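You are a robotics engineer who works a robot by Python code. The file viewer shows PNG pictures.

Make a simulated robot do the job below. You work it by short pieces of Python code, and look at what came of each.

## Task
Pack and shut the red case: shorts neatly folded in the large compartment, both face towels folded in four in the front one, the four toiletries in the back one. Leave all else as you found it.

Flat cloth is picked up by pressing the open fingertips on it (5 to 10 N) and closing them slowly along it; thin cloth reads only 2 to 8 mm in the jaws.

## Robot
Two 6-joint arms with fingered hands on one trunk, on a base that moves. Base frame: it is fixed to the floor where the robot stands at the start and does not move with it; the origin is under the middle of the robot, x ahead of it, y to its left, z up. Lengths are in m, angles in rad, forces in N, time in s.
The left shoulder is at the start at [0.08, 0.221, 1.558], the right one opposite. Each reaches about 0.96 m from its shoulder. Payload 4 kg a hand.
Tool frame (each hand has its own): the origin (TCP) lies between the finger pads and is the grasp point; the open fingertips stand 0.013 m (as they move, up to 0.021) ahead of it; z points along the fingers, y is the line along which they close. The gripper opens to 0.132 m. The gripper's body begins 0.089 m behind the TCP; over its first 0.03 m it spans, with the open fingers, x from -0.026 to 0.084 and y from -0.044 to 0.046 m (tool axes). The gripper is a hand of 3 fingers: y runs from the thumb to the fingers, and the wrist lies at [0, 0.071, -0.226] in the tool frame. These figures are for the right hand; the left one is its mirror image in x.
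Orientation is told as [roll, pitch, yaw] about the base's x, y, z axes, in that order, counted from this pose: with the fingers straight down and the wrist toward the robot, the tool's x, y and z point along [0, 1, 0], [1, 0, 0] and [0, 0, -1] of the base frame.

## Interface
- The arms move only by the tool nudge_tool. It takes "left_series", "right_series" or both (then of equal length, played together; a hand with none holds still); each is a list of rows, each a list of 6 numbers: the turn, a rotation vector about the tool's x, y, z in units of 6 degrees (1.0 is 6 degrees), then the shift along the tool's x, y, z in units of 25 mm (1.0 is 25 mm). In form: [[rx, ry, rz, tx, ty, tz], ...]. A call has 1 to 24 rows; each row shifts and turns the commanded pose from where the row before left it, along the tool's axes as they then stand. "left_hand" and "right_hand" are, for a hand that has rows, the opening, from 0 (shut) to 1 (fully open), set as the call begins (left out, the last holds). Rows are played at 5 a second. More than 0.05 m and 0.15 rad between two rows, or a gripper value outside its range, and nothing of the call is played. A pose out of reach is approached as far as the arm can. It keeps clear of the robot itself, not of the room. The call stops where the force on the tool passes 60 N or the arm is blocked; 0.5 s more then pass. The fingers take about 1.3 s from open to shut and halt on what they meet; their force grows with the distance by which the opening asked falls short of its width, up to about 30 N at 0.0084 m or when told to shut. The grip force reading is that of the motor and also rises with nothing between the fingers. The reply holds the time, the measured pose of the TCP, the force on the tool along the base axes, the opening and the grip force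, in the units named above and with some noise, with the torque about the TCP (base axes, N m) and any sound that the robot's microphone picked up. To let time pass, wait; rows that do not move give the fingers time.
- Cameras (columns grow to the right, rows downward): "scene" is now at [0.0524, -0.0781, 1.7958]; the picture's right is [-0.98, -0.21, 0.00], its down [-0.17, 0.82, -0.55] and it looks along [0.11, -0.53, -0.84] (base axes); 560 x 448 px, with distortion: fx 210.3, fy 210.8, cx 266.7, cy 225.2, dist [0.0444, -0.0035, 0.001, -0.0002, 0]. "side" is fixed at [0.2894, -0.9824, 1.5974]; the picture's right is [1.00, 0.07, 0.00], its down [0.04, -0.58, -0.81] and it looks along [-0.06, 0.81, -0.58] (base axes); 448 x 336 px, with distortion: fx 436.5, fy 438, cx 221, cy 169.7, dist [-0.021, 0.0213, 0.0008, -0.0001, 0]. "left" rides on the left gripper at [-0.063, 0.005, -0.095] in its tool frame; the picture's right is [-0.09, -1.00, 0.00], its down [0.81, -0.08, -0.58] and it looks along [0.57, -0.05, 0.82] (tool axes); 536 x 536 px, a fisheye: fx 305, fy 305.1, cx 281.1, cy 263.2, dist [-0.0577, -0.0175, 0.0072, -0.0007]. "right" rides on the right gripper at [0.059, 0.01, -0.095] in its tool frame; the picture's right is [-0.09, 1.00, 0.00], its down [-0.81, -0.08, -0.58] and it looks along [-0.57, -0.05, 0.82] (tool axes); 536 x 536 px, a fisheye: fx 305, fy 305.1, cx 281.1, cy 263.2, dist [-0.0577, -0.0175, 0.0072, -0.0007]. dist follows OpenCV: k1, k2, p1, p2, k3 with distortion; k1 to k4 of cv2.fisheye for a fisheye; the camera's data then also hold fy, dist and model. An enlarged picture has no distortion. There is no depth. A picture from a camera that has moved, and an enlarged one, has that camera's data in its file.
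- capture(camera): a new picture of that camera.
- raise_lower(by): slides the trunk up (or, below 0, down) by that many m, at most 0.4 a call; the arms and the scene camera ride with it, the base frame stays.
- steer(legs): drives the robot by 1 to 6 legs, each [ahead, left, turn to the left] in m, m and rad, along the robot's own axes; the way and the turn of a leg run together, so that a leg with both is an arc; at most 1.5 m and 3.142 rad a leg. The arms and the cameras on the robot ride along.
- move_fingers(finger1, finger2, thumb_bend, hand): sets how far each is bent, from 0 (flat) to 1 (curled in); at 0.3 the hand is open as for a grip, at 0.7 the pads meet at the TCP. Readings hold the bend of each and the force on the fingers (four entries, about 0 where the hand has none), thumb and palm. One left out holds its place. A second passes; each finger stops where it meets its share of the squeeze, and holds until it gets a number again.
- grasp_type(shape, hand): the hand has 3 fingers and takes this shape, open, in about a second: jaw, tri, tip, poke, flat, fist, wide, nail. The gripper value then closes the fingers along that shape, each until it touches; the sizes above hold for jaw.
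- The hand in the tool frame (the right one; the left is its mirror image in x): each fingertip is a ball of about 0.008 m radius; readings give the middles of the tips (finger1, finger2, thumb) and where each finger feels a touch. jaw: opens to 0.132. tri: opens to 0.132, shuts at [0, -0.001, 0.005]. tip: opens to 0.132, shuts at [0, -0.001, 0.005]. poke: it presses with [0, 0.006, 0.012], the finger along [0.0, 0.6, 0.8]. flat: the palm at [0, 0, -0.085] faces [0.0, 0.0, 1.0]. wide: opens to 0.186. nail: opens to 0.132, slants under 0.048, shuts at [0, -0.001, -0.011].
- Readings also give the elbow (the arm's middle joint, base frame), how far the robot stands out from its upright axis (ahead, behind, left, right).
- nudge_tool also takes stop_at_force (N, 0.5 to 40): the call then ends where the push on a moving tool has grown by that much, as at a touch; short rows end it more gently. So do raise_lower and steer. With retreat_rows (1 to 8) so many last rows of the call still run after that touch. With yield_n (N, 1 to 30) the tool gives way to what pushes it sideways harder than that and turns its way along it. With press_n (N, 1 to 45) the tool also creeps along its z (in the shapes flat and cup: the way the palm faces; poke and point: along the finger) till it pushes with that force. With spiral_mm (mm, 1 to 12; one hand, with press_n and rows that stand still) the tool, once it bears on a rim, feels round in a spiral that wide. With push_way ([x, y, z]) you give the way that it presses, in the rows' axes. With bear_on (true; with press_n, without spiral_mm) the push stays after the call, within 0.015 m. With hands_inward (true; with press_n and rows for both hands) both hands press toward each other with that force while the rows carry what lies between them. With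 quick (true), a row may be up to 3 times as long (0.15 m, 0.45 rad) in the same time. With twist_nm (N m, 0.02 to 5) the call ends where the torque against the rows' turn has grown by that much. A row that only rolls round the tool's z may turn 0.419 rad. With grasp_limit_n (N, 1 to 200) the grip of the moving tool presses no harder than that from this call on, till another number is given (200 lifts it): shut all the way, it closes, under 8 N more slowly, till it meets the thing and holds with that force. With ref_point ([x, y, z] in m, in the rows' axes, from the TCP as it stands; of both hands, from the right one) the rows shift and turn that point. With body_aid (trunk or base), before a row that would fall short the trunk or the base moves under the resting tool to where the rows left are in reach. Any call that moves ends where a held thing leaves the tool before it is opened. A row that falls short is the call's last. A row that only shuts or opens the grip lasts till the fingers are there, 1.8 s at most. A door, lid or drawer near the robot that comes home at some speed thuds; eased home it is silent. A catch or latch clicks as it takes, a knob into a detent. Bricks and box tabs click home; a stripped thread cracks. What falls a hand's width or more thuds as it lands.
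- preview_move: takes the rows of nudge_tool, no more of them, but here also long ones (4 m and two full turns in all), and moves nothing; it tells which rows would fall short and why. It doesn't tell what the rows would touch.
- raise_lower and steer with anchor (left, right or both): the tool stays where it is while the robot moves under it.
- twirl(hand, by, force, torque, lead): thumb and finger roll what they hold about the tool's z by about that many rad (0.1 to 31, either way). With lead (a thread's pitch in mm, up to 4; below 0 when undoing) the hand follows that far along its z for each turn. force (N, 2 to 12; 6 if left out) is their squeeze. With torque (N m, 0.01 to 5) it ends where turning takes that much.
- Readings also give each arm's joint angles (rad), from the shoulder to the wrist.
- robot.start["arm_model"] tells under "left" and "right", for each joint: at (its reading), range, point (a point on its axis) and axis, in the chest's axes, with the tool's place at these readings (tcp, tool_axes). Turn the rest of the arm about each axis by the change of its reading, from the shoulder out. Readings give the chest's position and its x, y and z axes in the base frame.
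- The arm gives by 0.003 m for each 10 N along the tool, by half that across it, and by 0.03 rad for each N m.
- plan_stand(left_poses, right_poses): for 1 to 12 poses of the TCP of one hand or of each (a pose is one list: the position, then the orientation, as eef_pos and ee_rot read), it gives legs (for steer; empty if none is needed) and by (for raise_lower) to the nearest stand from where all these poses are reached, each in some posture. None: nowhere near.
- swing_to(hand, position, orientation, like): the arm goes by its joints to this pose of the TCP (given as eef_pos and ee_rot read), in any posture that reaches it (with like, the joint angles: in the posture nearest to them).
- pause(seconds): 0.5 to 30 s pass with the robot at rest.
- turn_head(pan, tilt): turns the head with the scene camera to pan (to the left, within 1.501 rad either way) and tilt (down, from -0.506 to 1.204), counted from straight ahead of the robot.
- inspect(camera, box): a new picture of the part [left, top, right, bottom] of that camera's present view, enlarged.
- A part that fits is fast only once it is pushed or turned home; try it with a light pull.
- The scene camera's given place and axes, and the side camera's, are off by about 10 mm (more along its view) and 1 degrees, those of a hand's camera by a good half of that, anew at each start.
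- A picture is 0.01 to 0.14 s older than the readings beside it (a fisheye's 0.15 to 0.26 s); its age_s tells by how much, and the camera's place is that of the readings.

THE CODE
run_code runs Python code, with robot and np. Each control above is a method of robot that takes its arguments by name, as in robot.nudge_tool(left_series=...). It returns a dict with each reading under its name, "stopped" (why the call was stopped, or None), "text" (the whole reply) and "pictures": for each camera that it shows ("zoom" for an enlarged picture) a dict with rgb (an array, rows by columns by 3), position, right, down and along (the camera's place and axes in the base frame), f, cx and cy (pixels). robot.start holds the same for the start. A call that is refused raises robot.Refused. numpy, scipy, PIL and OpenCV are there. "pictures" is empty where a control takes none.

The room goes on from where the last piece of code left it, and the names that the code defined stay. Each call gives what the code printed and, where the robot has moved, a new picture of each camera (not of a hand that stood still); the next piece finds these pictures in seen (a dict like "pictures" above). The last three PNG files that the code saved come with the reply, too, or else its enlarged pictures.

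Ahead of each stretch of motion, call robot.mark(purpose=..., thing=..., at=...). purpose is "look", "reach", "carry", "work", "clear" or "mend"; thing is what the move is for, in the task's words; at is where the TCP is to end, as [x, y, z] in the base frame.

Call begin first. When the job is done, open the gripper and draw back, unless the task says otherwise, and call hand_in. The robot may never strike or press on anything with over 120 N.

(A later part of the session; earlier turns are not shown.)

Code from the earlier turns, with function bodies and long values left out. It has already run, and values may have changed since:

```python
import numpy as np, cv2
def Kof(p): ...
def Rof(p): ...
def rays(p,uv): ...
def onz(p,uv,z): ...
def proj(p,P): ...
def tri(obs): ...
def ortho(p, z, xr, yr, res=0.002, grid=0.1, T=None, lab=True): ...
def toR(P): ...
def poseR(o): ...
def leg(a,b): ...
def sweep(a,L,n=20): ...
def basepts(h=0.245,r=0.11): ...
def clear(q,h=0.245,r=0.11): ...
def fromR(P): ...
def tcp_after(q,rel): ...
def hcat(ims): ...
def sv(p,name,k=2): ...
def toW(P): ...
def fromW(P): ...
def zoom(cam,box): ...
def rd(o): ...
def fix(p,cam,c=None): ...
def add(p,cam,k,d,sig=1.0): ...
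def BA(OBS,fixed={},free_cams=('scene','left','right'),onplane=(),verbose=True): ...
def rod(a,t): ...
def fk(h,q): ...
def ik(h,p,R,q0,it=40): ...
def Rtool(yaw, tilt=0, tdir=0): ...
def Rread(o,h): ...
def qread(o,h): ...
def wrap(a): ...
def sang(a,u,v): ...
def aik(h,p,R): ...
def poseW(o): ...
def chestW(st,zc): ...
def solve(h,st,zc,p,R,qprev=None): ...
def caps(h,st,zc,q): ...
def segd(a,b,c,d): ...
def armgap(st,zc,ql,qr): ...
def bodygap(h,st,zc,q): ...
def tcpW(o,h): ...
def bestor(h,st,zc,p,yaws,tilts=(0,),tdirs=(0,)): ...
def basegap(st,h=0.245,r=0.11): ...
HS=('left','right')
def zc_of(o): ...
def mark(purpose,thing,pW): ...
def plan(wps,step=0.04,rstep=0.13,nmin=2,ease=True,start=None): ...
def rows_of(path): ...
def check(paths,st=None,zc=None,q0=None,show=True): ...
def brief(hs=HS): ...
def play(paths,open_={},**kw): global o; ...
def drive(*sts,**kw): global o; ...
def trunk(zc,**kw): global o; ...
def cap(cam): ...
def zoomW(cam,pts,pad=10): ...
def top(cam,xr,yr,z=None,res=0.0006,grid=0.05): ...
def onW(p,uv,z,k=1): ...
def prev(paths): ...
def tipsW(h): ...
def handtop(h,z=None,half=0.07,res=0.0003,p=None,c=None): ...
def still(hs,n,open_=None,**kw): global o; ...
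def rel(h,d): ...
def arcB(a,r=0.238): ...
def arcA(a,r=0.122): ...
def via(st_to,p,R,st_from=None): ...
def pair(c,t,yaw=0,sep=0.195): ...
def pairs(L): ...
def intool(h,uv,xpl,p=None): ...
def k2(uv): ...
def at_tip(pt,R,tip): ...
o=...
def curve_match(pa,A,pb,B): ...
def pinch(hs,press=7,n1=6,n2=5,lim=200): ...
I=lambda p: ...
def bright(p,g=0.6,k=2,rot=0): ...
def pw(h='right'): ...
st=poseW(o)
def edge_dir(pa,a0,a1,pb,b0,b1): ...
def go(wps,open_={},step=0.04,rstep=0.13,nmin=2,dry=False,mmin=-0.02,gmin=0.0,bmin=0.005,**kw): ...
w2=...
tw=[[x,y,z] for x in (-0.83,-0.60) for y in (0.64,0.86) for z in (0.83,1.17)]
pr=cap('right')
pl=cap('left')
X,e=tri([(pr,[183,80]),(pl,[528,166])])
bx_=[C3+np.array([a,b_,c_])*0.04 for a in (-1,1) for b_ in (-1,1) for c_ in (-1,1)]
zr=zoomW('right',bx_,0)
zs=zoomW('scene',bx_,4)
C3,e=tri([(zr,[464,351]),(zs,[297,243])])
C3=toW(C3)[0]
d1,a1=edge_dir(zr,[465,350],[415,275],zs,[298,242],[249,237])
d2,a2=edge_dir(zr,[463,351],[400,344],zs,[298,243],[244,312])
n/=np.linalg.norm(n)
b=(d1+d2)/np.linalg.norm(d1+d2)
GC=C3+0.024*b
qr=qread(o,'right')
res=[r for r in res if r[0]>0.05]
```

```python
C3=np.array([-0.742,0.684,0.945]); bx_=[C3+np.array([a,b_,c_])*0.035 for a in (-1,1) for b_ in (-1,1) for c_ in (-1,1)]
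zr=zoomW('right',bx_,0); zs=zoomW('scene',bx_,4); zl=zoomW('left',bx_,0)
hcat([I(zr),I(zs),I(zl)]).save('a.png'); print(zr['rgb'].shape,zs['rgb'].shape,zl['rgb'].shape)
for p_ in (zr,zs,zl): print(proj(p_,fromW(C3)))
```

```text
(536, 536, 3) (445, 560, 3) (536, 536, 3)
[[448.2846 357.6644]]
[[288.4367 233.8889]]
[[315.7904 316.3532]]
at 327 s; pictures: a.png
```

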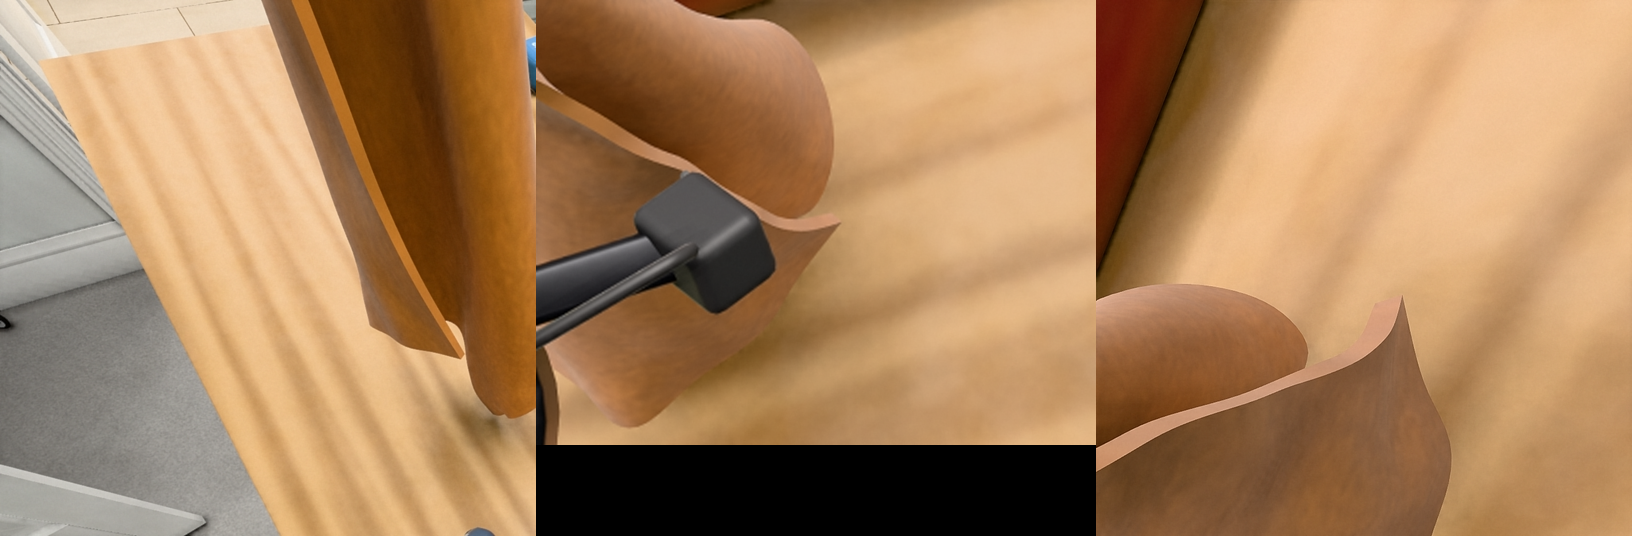

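```python
C3=np.array([-0.738,0.682,0.943]); GC=np.array([-0.749,0.704,0.953]); RC3=Rtool(27,50,88); ap=np.array([-0.30,0.93,-0.2])
wr=[(GC-0.08*ap,Rtool(8,49,72)),(GC-0.04*ap,Rtool(24,50,84)),(GC,RC3)]
c=go({'right':wr},dry=True); print(np.round(c['M']['right'],2))
mark('mend','orange face towel',GC)
go({'right':wr},{'right':0.034},step=0.025)
sv(cap('right'),'a.png',1.5); sv(zoomW('left',bx_,10),'b.png',1.5)
```

```text
rows 9 {'right': (np.float64(0.1), 6, np.float64(0.15))} armgap 0.097@8 body 0.024 jump 0.08 lowest link 1.07
[0.17 0.16 0.14 0.13 0.12 0.1  0.1  0.12 0.15]
rows 10 {'right': (np.float64(0.1), 6, np.float64(0.15))} armgap 0.097@9 body 0.024 jump 0.07 lowest link 1.07
right [-0.7476  0.7039  0.9528] yaw 17 z [ 0.03  0.76 -0.64] F [ 5.5  4.  -2.2] w 0.0354 g 0.1
at 331 s; pictures: scene, right, side, a.png, b.png
```

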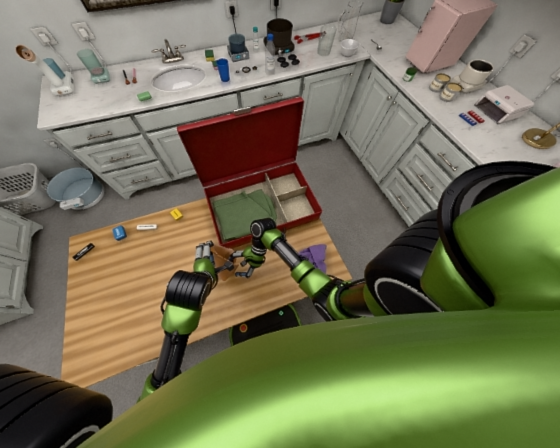

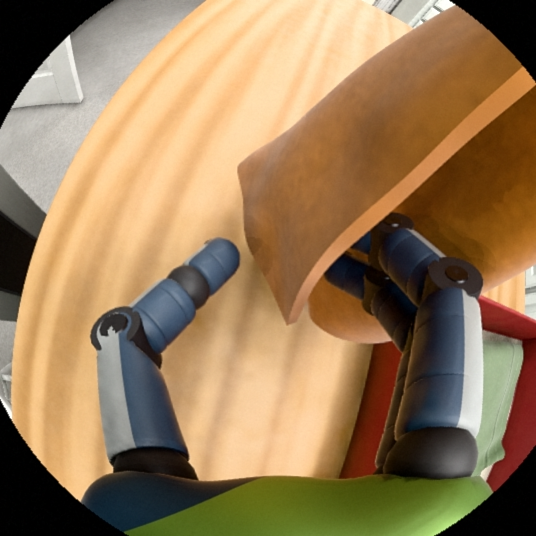

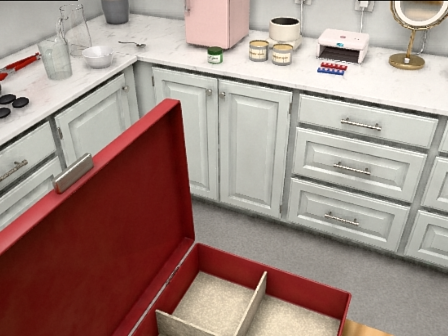

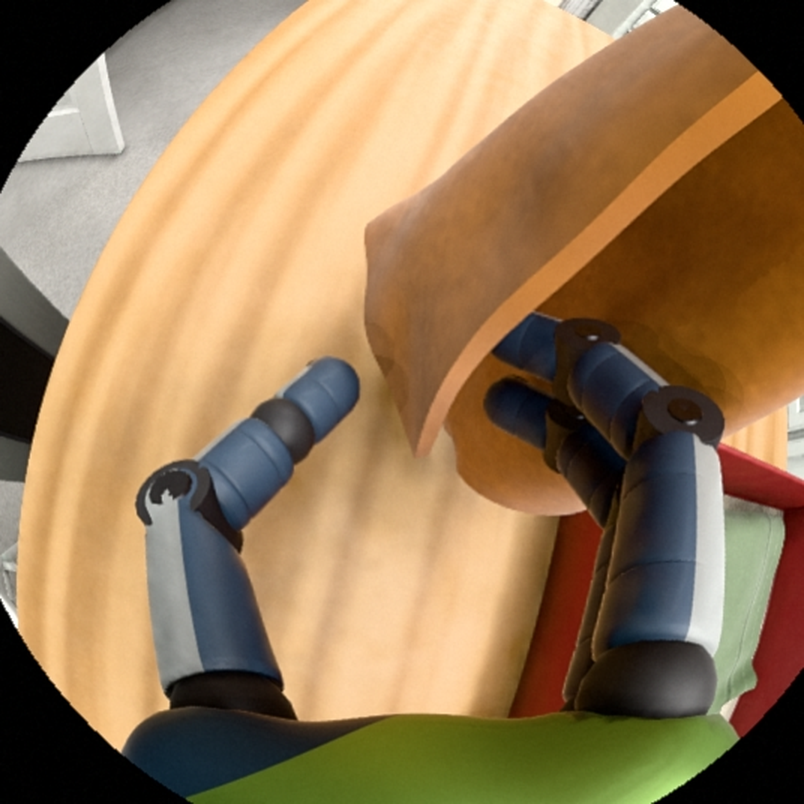

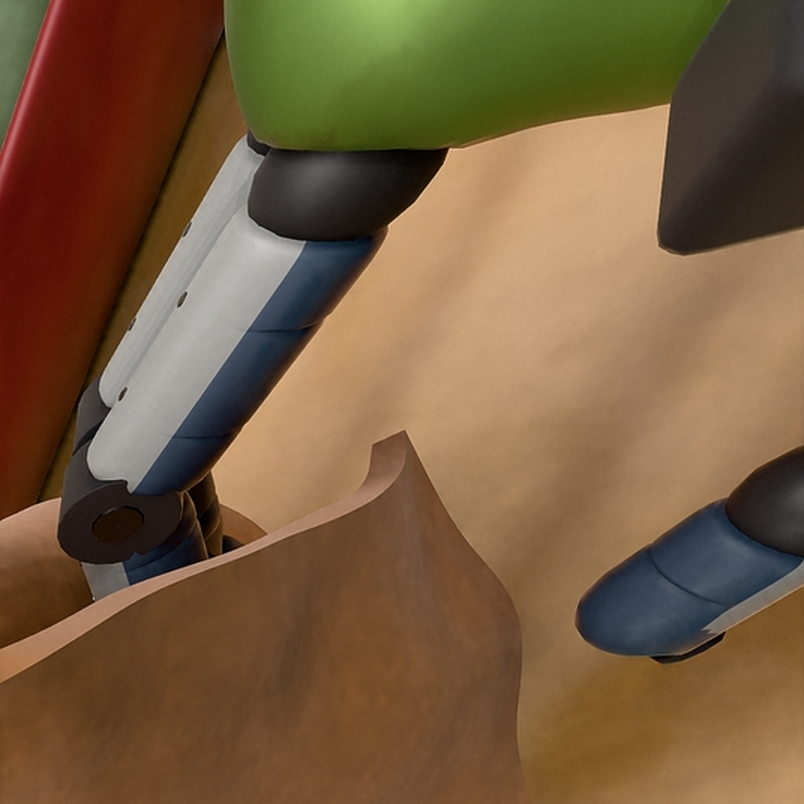

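```python
still(['right'],2,0.0,grasp_limit_n=16); brief(['right'])
sv(cap('right'),'a.png',1.5)
q0={h:qread(o,h) for h in HS}
for c_,ts in [((-0.83,0.66,1.10),(45,50,55,60)),((-0.80,0.66,1.10),(40,45,50,55)),((-0.80,0.66,1.06),(35,40,45,50)),((-0.72,0.66,1.0),(20,25,30,40)),((-0.66,0.66,0.96),(10,15,20,30)),((-0.74,0.66,0.92),(10,20,30,40)),((-0.80,0.66,0.86),(20,30,40))]:
    out=[]
    for t in ts:
        P_=pair(c_,t,0,0.21); qq={h:solve(h,st,1.585,*P_[h],q0[h]) for h in HS}
        out.append('%d: %.2f/%.3f/%.3f'%(t,min(qq[h][1] for h in HS),min(bodygap(h,st,1.585,qq[h][0]) for h in HS),armgap(st,1.585,qq['left'][0],qq['right'][0])))
    print(c_,out)
```

```text
right [-0.7476  0.7037  0.953 ] yaw 17 z [ 0.03  0.77 -0.64] F [ 6.6  4.2 -1.8] w 0.0 g 16.3
(-0.83, 0.66, 1.1) ['45: 0.10/0.105/0.040', '50: 0.11/0.110/0.040', '55: 0.14/0.109/0.040', '60: 0.17/0.103/0.040']
(-0.8, 0.66, 1.1) ['40: 0.11/0.092/0.040', '45: 0.12/0.101/0.040', '50: 0.13/0.111/0.040', '55: 0.15/0.113/0.040']
(-0.8, 0.66, 1.06) ['35: 0.13/0.086/0.040', '40: 0.23/0.093/0.040', '45: 0.23/0.102/0.040', '50: 0.25/0.112/0.040']
(-0.72, 0.66, 1.0) ['20: -0.07/0.060/0.040', '25: 0.02/0.062/0.040', '30: 0.12/0.065/0.040', '40: 0.34/0.071/0.040']
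(-0.66, 0.66, 0.96) ['10: -0.12/0.048/0.040', '15: -0.05/0.051/0.040', '20: 0.03/0.054/0.040', '30: 0.22/0.058/0.040']
(-0.74, 0.66, 0.92) ['10: -0.00/0.058/0.040', '20: 0.17/0.062/0.040', '30: 0.36/0.067/0.040', '40: 0.58/0.073/0.040']
(-0.8, 0.66, 0.86) ['20: 0.38/0.068/0.040', '30: 0.58/0.076/0.040', '40: 0.68/0.086/0.040']
at 337 s; pictures: scene, right, side, a.png
```

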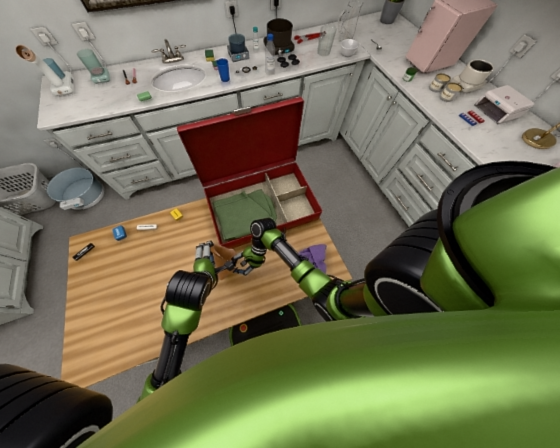

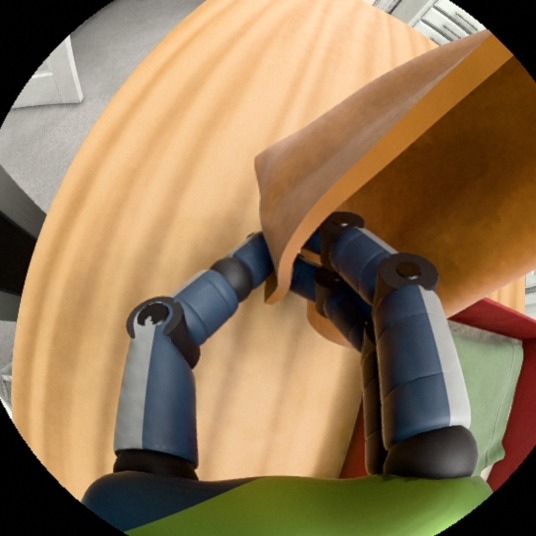

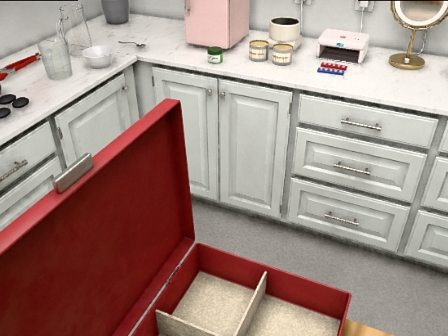

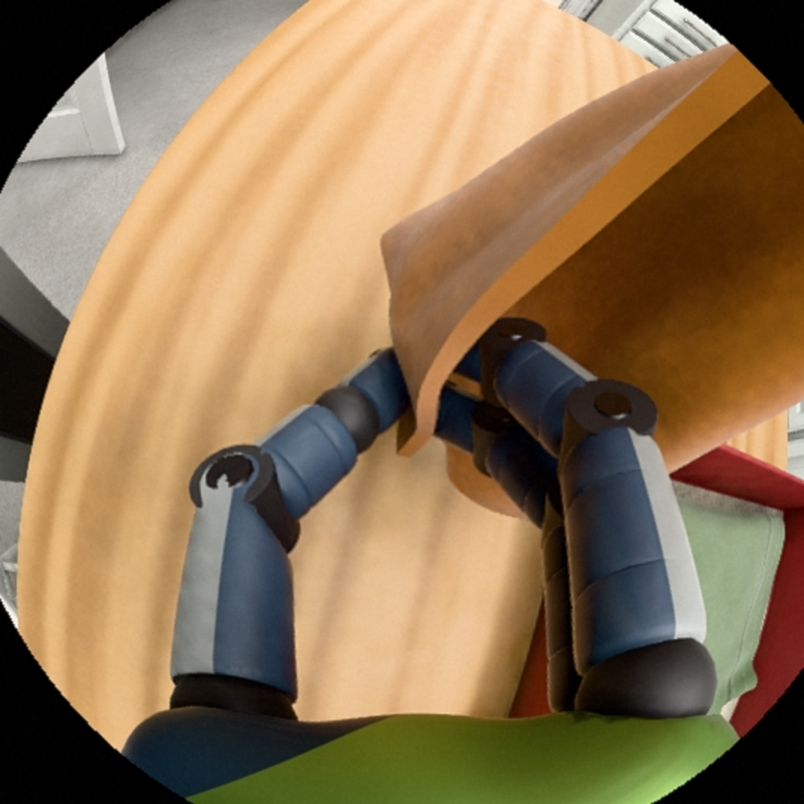

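```python
P_=pair((-0.85,0.68,1.10),50,0,0.21)
w={'right':[((-0.775,0.635,0.99),Rtool(20,49,62)),((-0.815,0.587,1.05),Rtool(9,49,28)),P_['right']],
   'left':[((-0.75,0.765,1.15),Rtool(-4,57,-8)),((-0.80,0.78,1.12),Rtool(-2,53,-4)),P_['left']]}
pth=plan(w,0.03); print([round(float(np.linalg.norm(a[0]-b_[0])),3) for a,b_ in zip(pth['left'],pth['right'])])
mark('mend','orange face towel',P_['right'][0])
go(w,step=0.03)
tw=[[x,y,z] for x in (-0.92,-0.72) for y in (0.52,0.84) for z in (0.83,1.12)]
sv(zoomW('scene',tw,4),'b.png',1.5); hcat([I(cap('left')),I(cap('right'))]).save('a.png')
```

```text
[0.224, 0.22, 0.214, 0.21, 0.206, 0.205, 0.205, 0.206, 0.206, 0.208, 0.21, 0.21]
rows 11 {'right': (np.float64(0.12), 10, np.float64(0.12)), 'left': (np.float64(0.05), 3, np.float64(0.08))} armgap 0.040@10 body 0.057 jump 0.34 lowest link 1.08
right [-0.8517  0.5749  1.0996] yaw -0 z [ 0.77 -0.   -0.64] F [3.3 3.6 0.9] w 0.0 g 15.5
left [-0.851   0.7847  1.1008] yaw -0 z [ 0.76  0.   -0.65] F [-3.4 -0.9  0.3] w 0.0 g 15.7
at 342 s; pictures: scene, right, left, side, b.png, a.png
```

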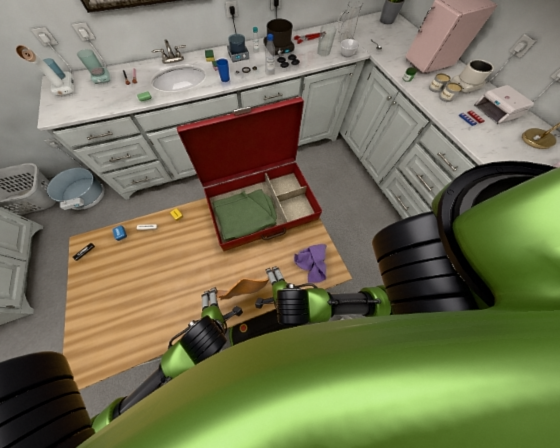

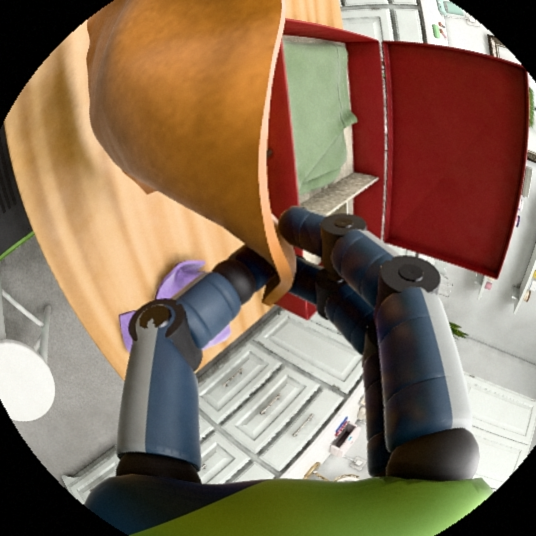

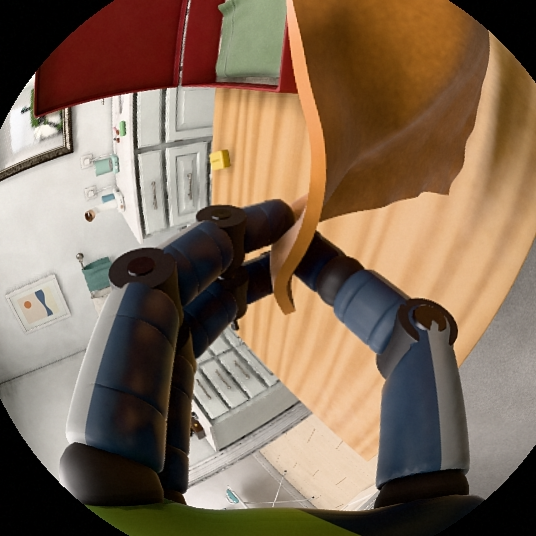

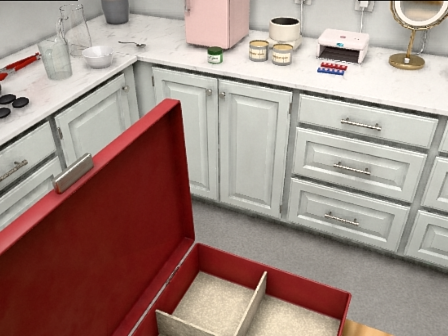

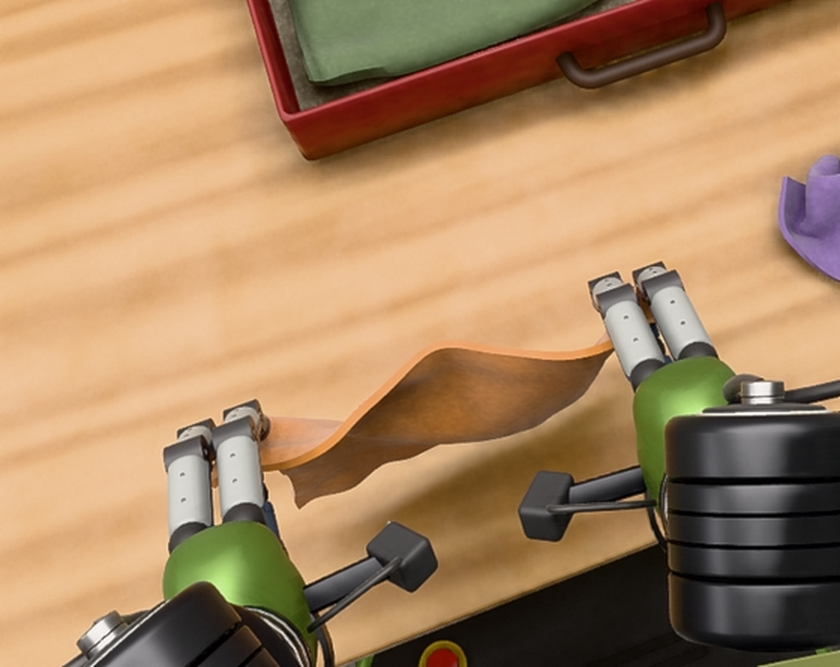

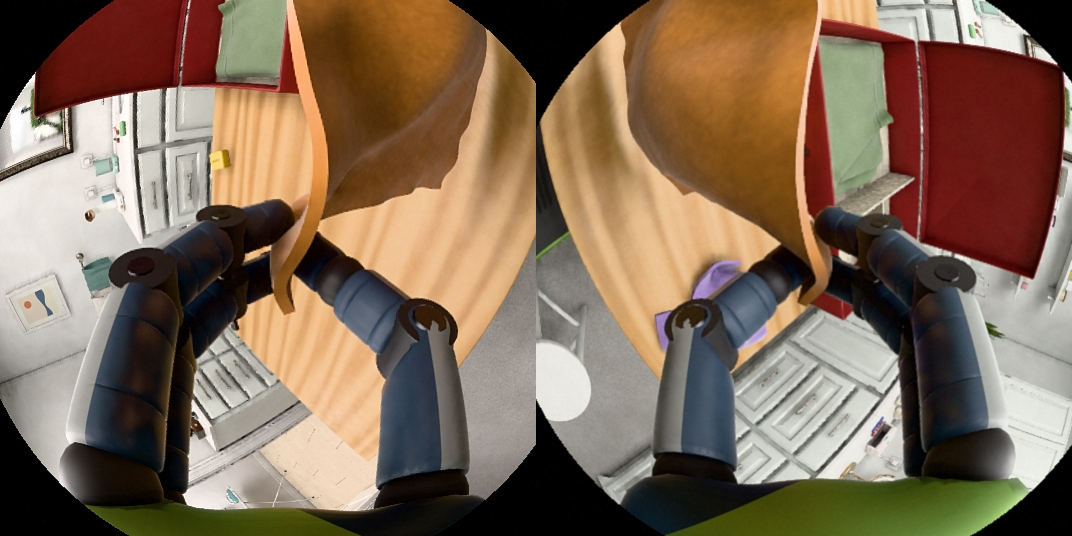

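```python
SEP=0.224
L_=[pair((-0.853,0.695,1.078),48,0,0.221),pair((-0.835,0.70,1.058),46,0,SEP),pair((-0.80,0.70,1.038),43,0,SEP),pair((-0.735,0.70,0.99),37,0,SEP),pair((-0.68,0.70,0.95),31,0,SEP),pair((-0.66,0.70,0.94),29,0,SEP)]
mark('work','orange face towel',L_[-1]['right'][0])
go(pairs(L_),step=0.018)
im,p=top('scene',(-0.90,-0.60),(0.52,0.88),z=0.823,res=0.0004,grid=0.02); im.save('b.png')
hcat([I(cap('left')),I(cap('right'))]).save('a.png')
```

```text
rows 17 {'left': (np.float64(0.09), 0, np.float64(0.25)), 'right': (np.float64(0.14), 0, np.float64(0.26))} armgap 0.043@0 body 0.056 jump 0.17 lowest link 1.12
left [-0.6592  0.8116  0.9394] yaw 0 z [ 0.48 -0.   -0.88] F [-3.  -0.3  0.3] w 0.0 g 16.2
right [-0.6588  0.5888  0.9398] yaw 0 z [ 0.48  0.01 -0.87] F [3.6 3.6 0.5] w 0.0 g 16.4
at 348 s; pictures: scene, right, left, side, b.png, a.png
```

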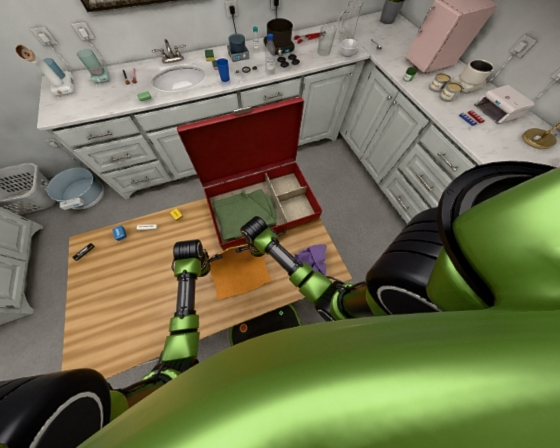

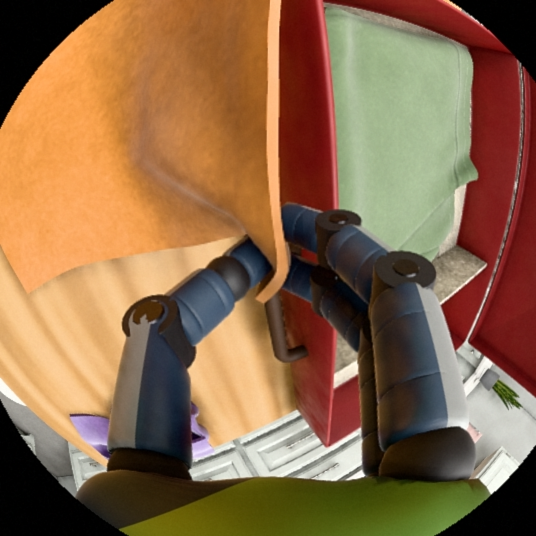

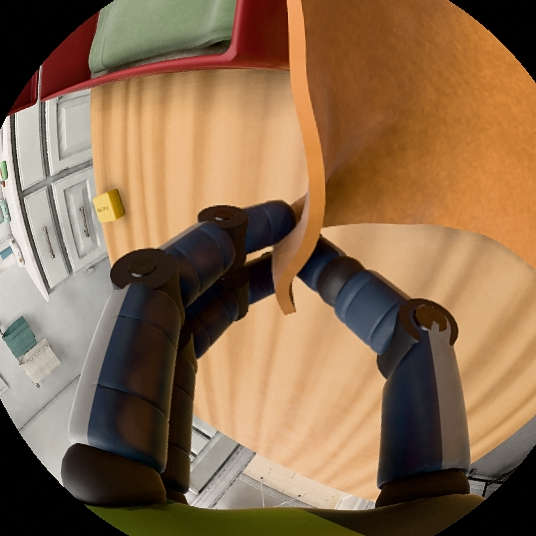

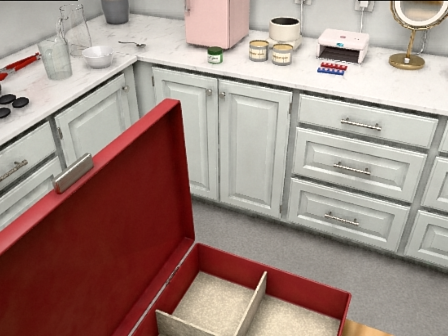

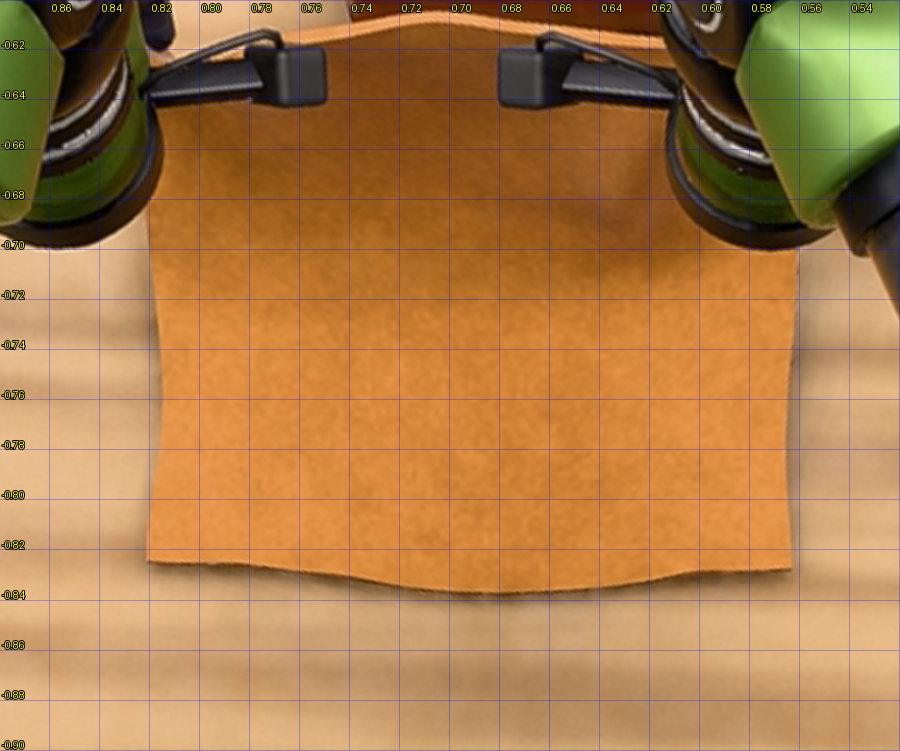

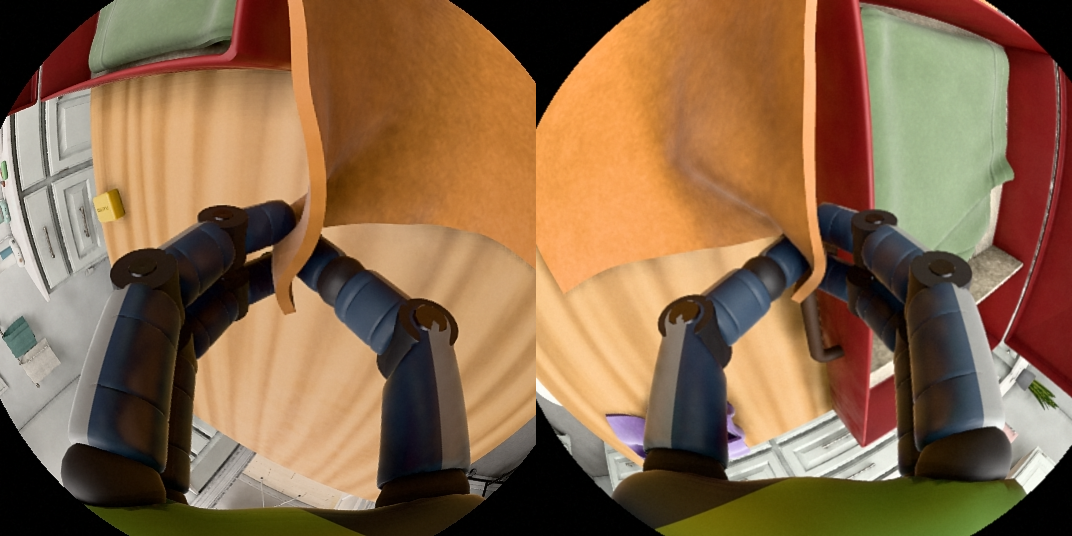

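```python
yc=0.693
L_=[pair((-0.70,0.698,0.94),28,0,SEP),pair((-0.75,0.695,0.918),26,0,SEP),pair((-0.785,yc,0.882),23,0,SEP),pair((-0.801,yc,0.852),20,0,SEP)]
mark('work','orange face towel',L_[-1]['right'][0])
go(pairs(L_),step=0.02)
hcat([handtop('left',z=0.824,half=0.08),handtop('right',z=0.824,half=0.08)]).save('b.png')
hcat([I(cap('left')),I(cap('right'))]).save('a.png')
```

```text
rows 11 {'left': (np.float64(0.24), 2, np.float64(0.39)), 'right': (np.float64(0.25), 2, np.float64(0.41))} armgap 0.054@0 body 0.057 jump 0.05 lowest link 1.04
left [-0.8013  0.8055  0.8514] yaw -0 z [ 0.34  0.   -0.94] F [-2.1 -0.6  0.5] w 0.0 g 16.2
right [-0.8016  0.5814  0.8523] yaw -0 z [ 0.34 -0.   -0.94] F [4.1 3.3 0.5] w 0.0 g 16.4
at 351 s; pictures: scene, right, left, side, b.png, a.png
```

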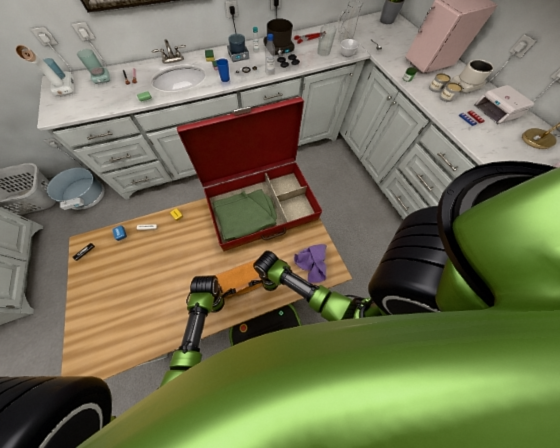

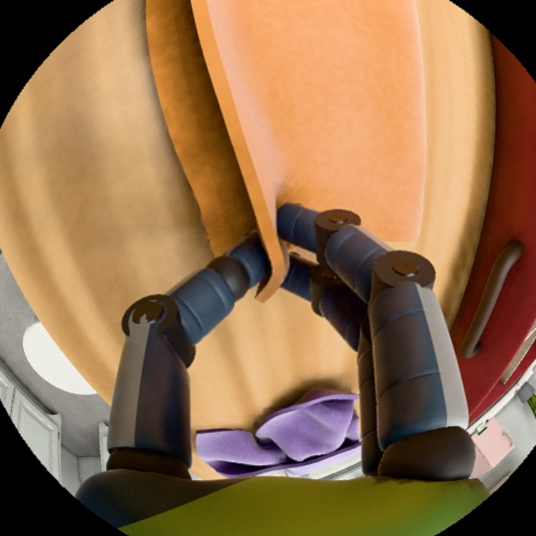

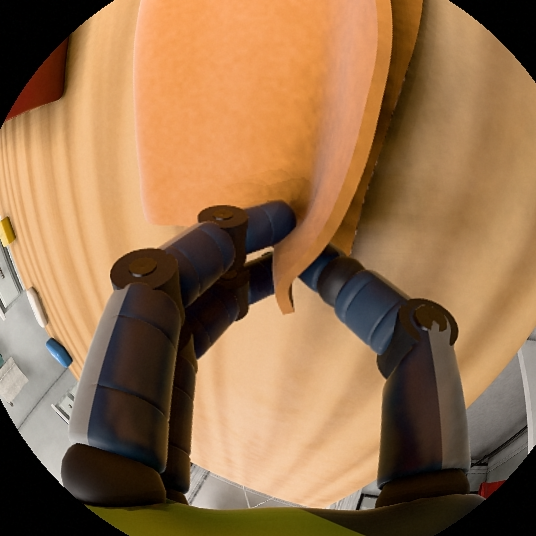

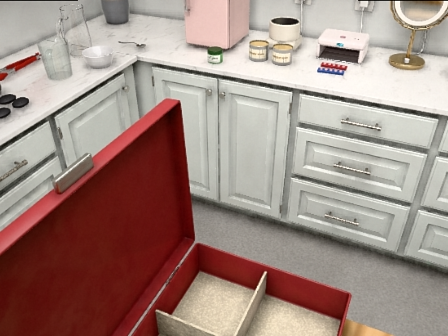

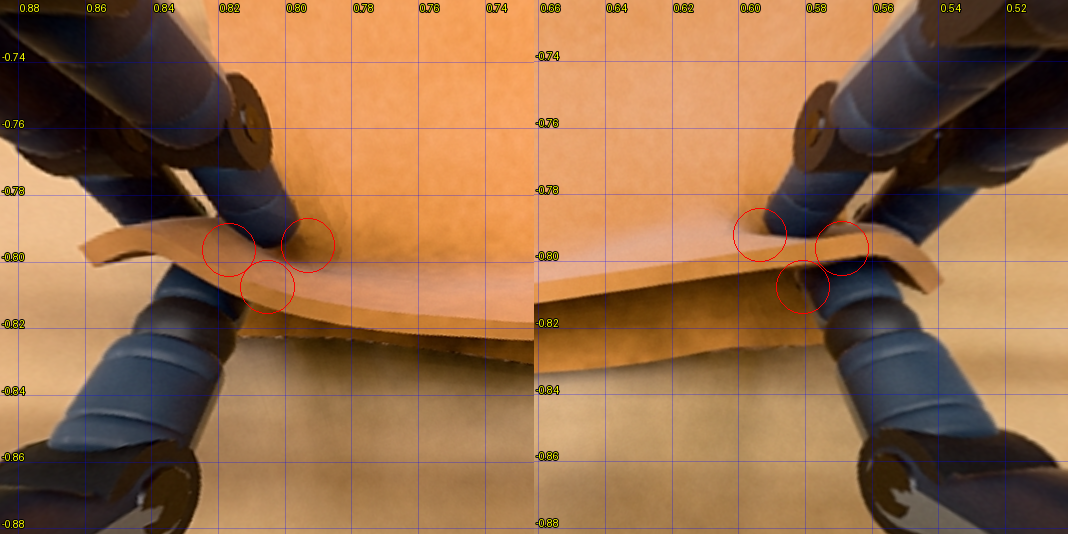

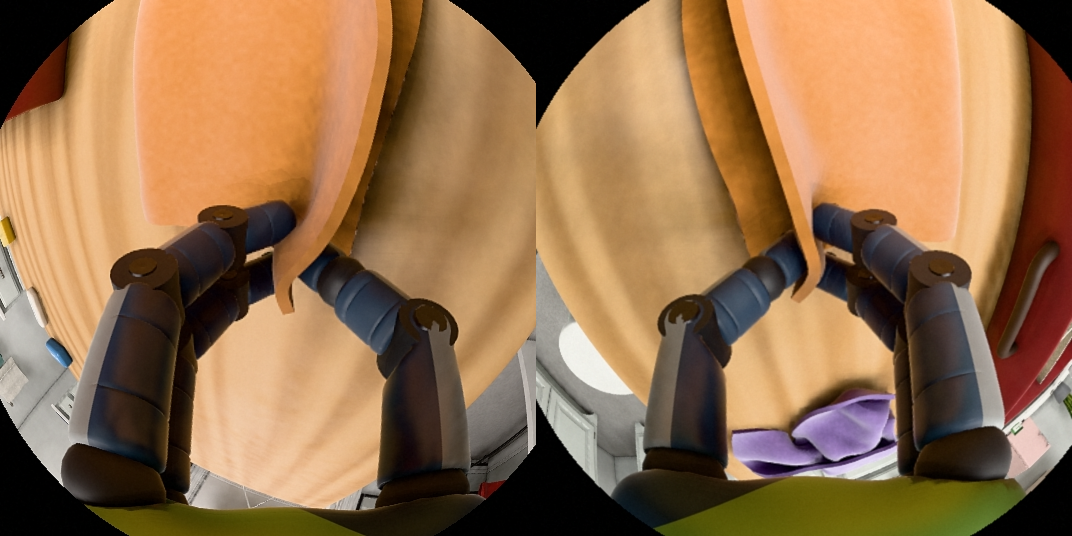

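```python
mark('clear','orange face towel',[-0.80,0.60,0.93])
still(HS,3,0.052)
hcat([handtop('left',z=0.828,half=0.08),handtop('right',z=0.828,half=0.08)]).save('b.png')
P1=pair((-0.812,yc,0.872),20,0,SEP+0.01); 
w={'left':[P1['left'],((-0.80,0.88,0.92),Rtool(-15,24,-20))],'right':[P1['right'],((-0.795,0.58,0.92),Rtool(-20,18,0))]}
go(w,step=0.03)
im,p=top('scene',(-0.87,-0.66),(0.52,0.87),z=0.828,res=0.0004,grid=0.02); im.save('a.png')
```

```text
rows 6 {'left': (np.float64(0.28), 5, np.float64(0.28)), 'right': (np.float64(0.31), 5, np.float64(0.31))} armgap 0.058@0 body 0.021 jump 0.20 lowest link 1.05
left [-0.8006  0.8809  0.9203] yaw -15 z [ 0.38 -0.14 -0.91] F [-2.4 -1.6 -0.1] w 0.0525 g 0.0
right [-0.7954  0.5806  0.9207] yaw -21 z [ 0.31 -0.   -0.95] F [3.8 2.9 0. ] w 0.052 g 0.2
at 354 s; pictures: scene, right, left, side, b.png, a.png
```

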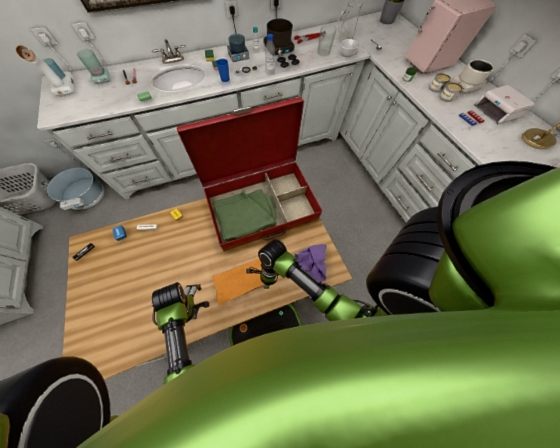

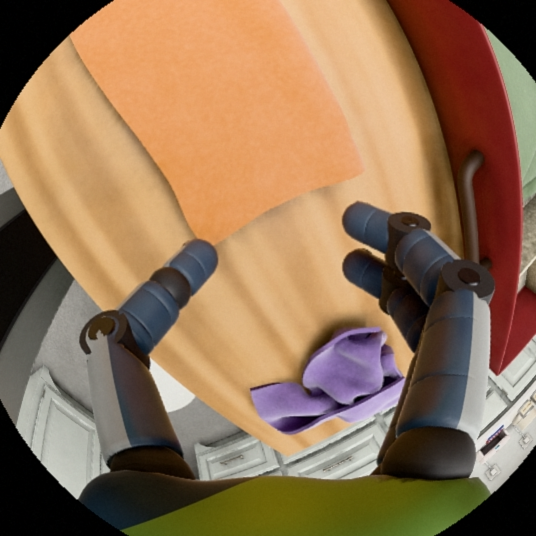

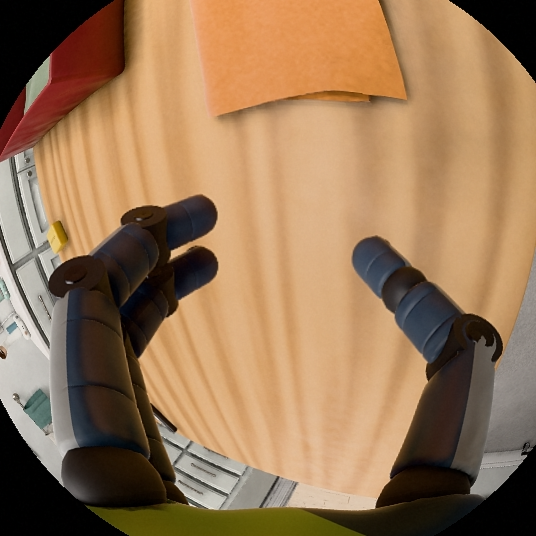

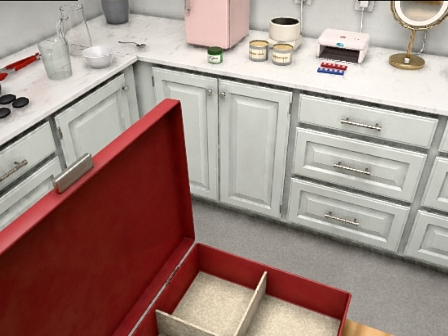

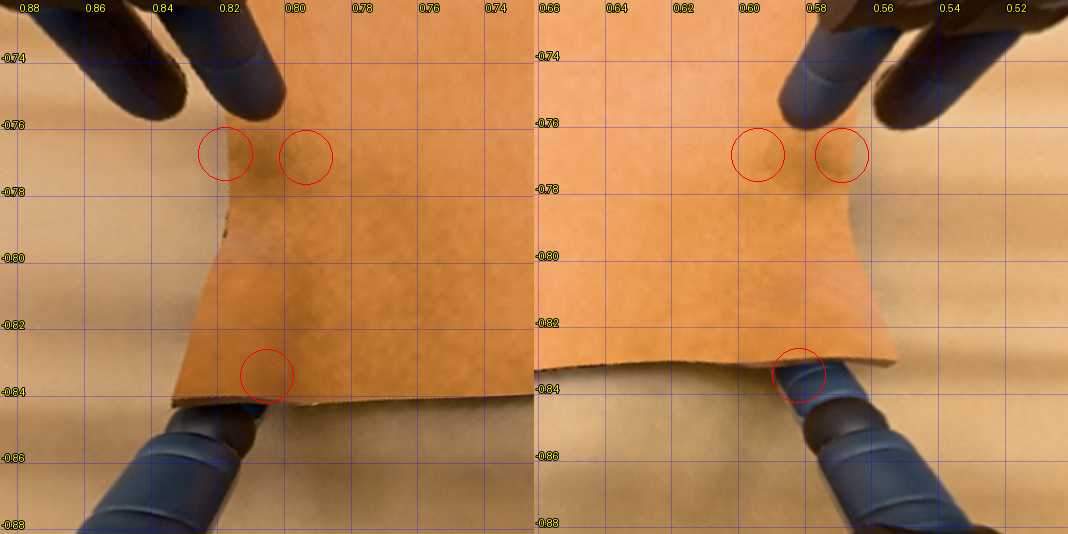

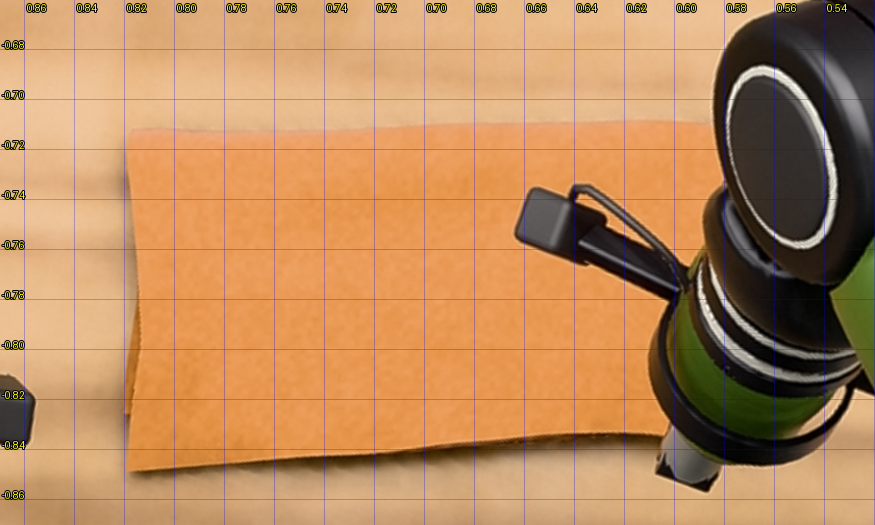

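```python
G=np.array([-0.772,0.700,0.843])
w={'right':[((-0.785,0.64,0.905),Rtool(35,12,0)),((-0.773,0.695,0.875),Rtool(85,3,0)),(G,Rtool(90))],
   'left':[((-0.79,0.92,0.915),Rtool(-40,28,-50)),((-0.77,0.96,0.905),Rtool(-75,36,-85)),((-0.765,0.97,0.90),Rtool(-80,38,-90))]}
c=go(w,dry=True)
mark('reach','orange face towel',G)
go(w,{'right':0.042},step=0.03)
pinch(['right'],press=7,n1=4,n2=5,lim=12)
sv(cap('right'),'a.png',1.5)
mark('carry','orange face towel',[-0.517,0.285,0.875])
go({'right':[((-0.77,0.695,0.90),Rtool(90,7,45)),((-0.755,0.675,0.985),Rtool(90,17,45))]},step=0.025)
tw=[[x,y,z] for x in (-0.85,-0.67) for y in (0.63,0.73) for z in (0.85,1.0)]
zl=zoomW('left',tw,2); bright(zl,0.7,2,-90).save('b.png'); sv(zoomW('scene',tw,4),'c.png',1.5)
```

```text
rows 17 {'right': (np.float64(-0.02), 10, np.float64(0.22)), 'left': (np.float64(0.29), 0, np.float64(0.5))} armgap 0.132@14 body -0.003 jump 0.12 lowest link 1.02
rows 17 {'right': (np.float64(-0.02), 9, np.float64(0.22)), 'left': (np.float64(0.29), 0, np.float64(0.5))} armgap 0.130@14 body -0.003 jump 0.12 lowest link 1.02
Traceback (most recent call last):
  File "code143", line 6, in <module>
    go(w,{'right':0.042},step=0.03)
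    ~~^^^^^^^^^^^^^^^^^^^^^^^^^^^^^
  File "code132", line 5, in go
    if c['m']<mmin or c['gap']<gmin or c['jump']>0.9 or c['body']<bmin: raise RuntimeError('plan not clean')
                                                                        ^^^^^^^^^^^^^^^^^^^^^^^^^^^^^^^^^^^^
RuntimeError: plan not clean
at 354 s; pictures: none, as the robot has not moved
```

```python
w={'right':[((-0.785,0.64,0.90),Rtool(30,17,10)),((-0.775,0.69,0.872),Rtool(75,8,20)),(G,Rtool(90))]}
c=go(w,dry=True); print(np.round(c['G'],3))
if c['gap']<0.02:
    w['left']=[((-0.785,0.90,0.925),Rtool(-15,24,-20)),((-0.76,0.93,0.93),Rtool(-15,24,-20)),((-0.75,0.94,0.93),Rtool(-15,24,-20))]
    c=go(w,dry=True)
```

```text
rows 17 {'right': (np.float64(0.07), 10, np.float64(0.22))} armgap 0.036@16 body 0.028 jump 0.11 lowest link 1.02
[0.15  0.14  0.129 0.119 0.11  0.103 0.097 0.093 0.09  0.087 0.086 0.075 0.064 0.054 0.047 0.039 0.036]
at 354 s; pictures: none, as the robot has not moved
```

```python
mark('reach','orange face towel',G)
go(w,{'right':0.042},step=0.03)
pinch(['right'],press=7,n1=4,n2=5,lim=12)
sv(cap('right'),'a.png',1.5)
mark('carry','orange face towel',[-0.517,0.285,0.875])
go({'right':[((-0.77,0.695,0.90),Rtool(90,7,45)),((-0.755,0.675,0.985),Rtool(90,17,45))]},step=0.025)
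tw=[[x,y,z] for x in (-0.85,-0.67) for y in (0.63,0.73) for z in (0.85,1.0)]
zl=zoomW('left',tw,2); bright(zl,0.7,2,0).save('b.png'); sv(zoomW('scene',tw,4),'c.png',1.5)
```

```text
rows 17 {'right': (np.float64(0.07), 10, np.float64(0.22))} armgap 0.036@16 body 0.028 jump 0.11 lowest link 1.02
right [-0.7718  0.6996  0.8427] yaw 90 z [-0. -0. -1.] F [6.9 5.5 0.9] w 0.041 g 0.1
right [-0.7714  0.7002  0.8395] yaw 90 z [-0. -0. -1.] F [5.7 4.3 6. ] w 0.0419 g 0.1
right [-0.7709  0.7009  0.8401] yaw 90 z [ 0. -0. -1.] F [6.9 6.1 9.1] w 0.0059 g 0.0
right [-0.7709  0.7008  0.8398] yaw 90 z [ 0. -0. -1.] F [7.9 6.3 3.7] w 0.007 g 12.2
rows 8 {'right': (np.float64(0.07), 7, np.float64(0.07))} armgap 0.039@0 body 0.030 jump 0.14 lowest link 1.03
right [-0.7559  0.6739  0.9839] yaw 91 z [ 0.2   0.2  -0.96] F [6.8 6.1 0. ] w 0.0062 g 12.2
at 367 s; pictures: scene, right, side, a.png, b.png, c.png
```

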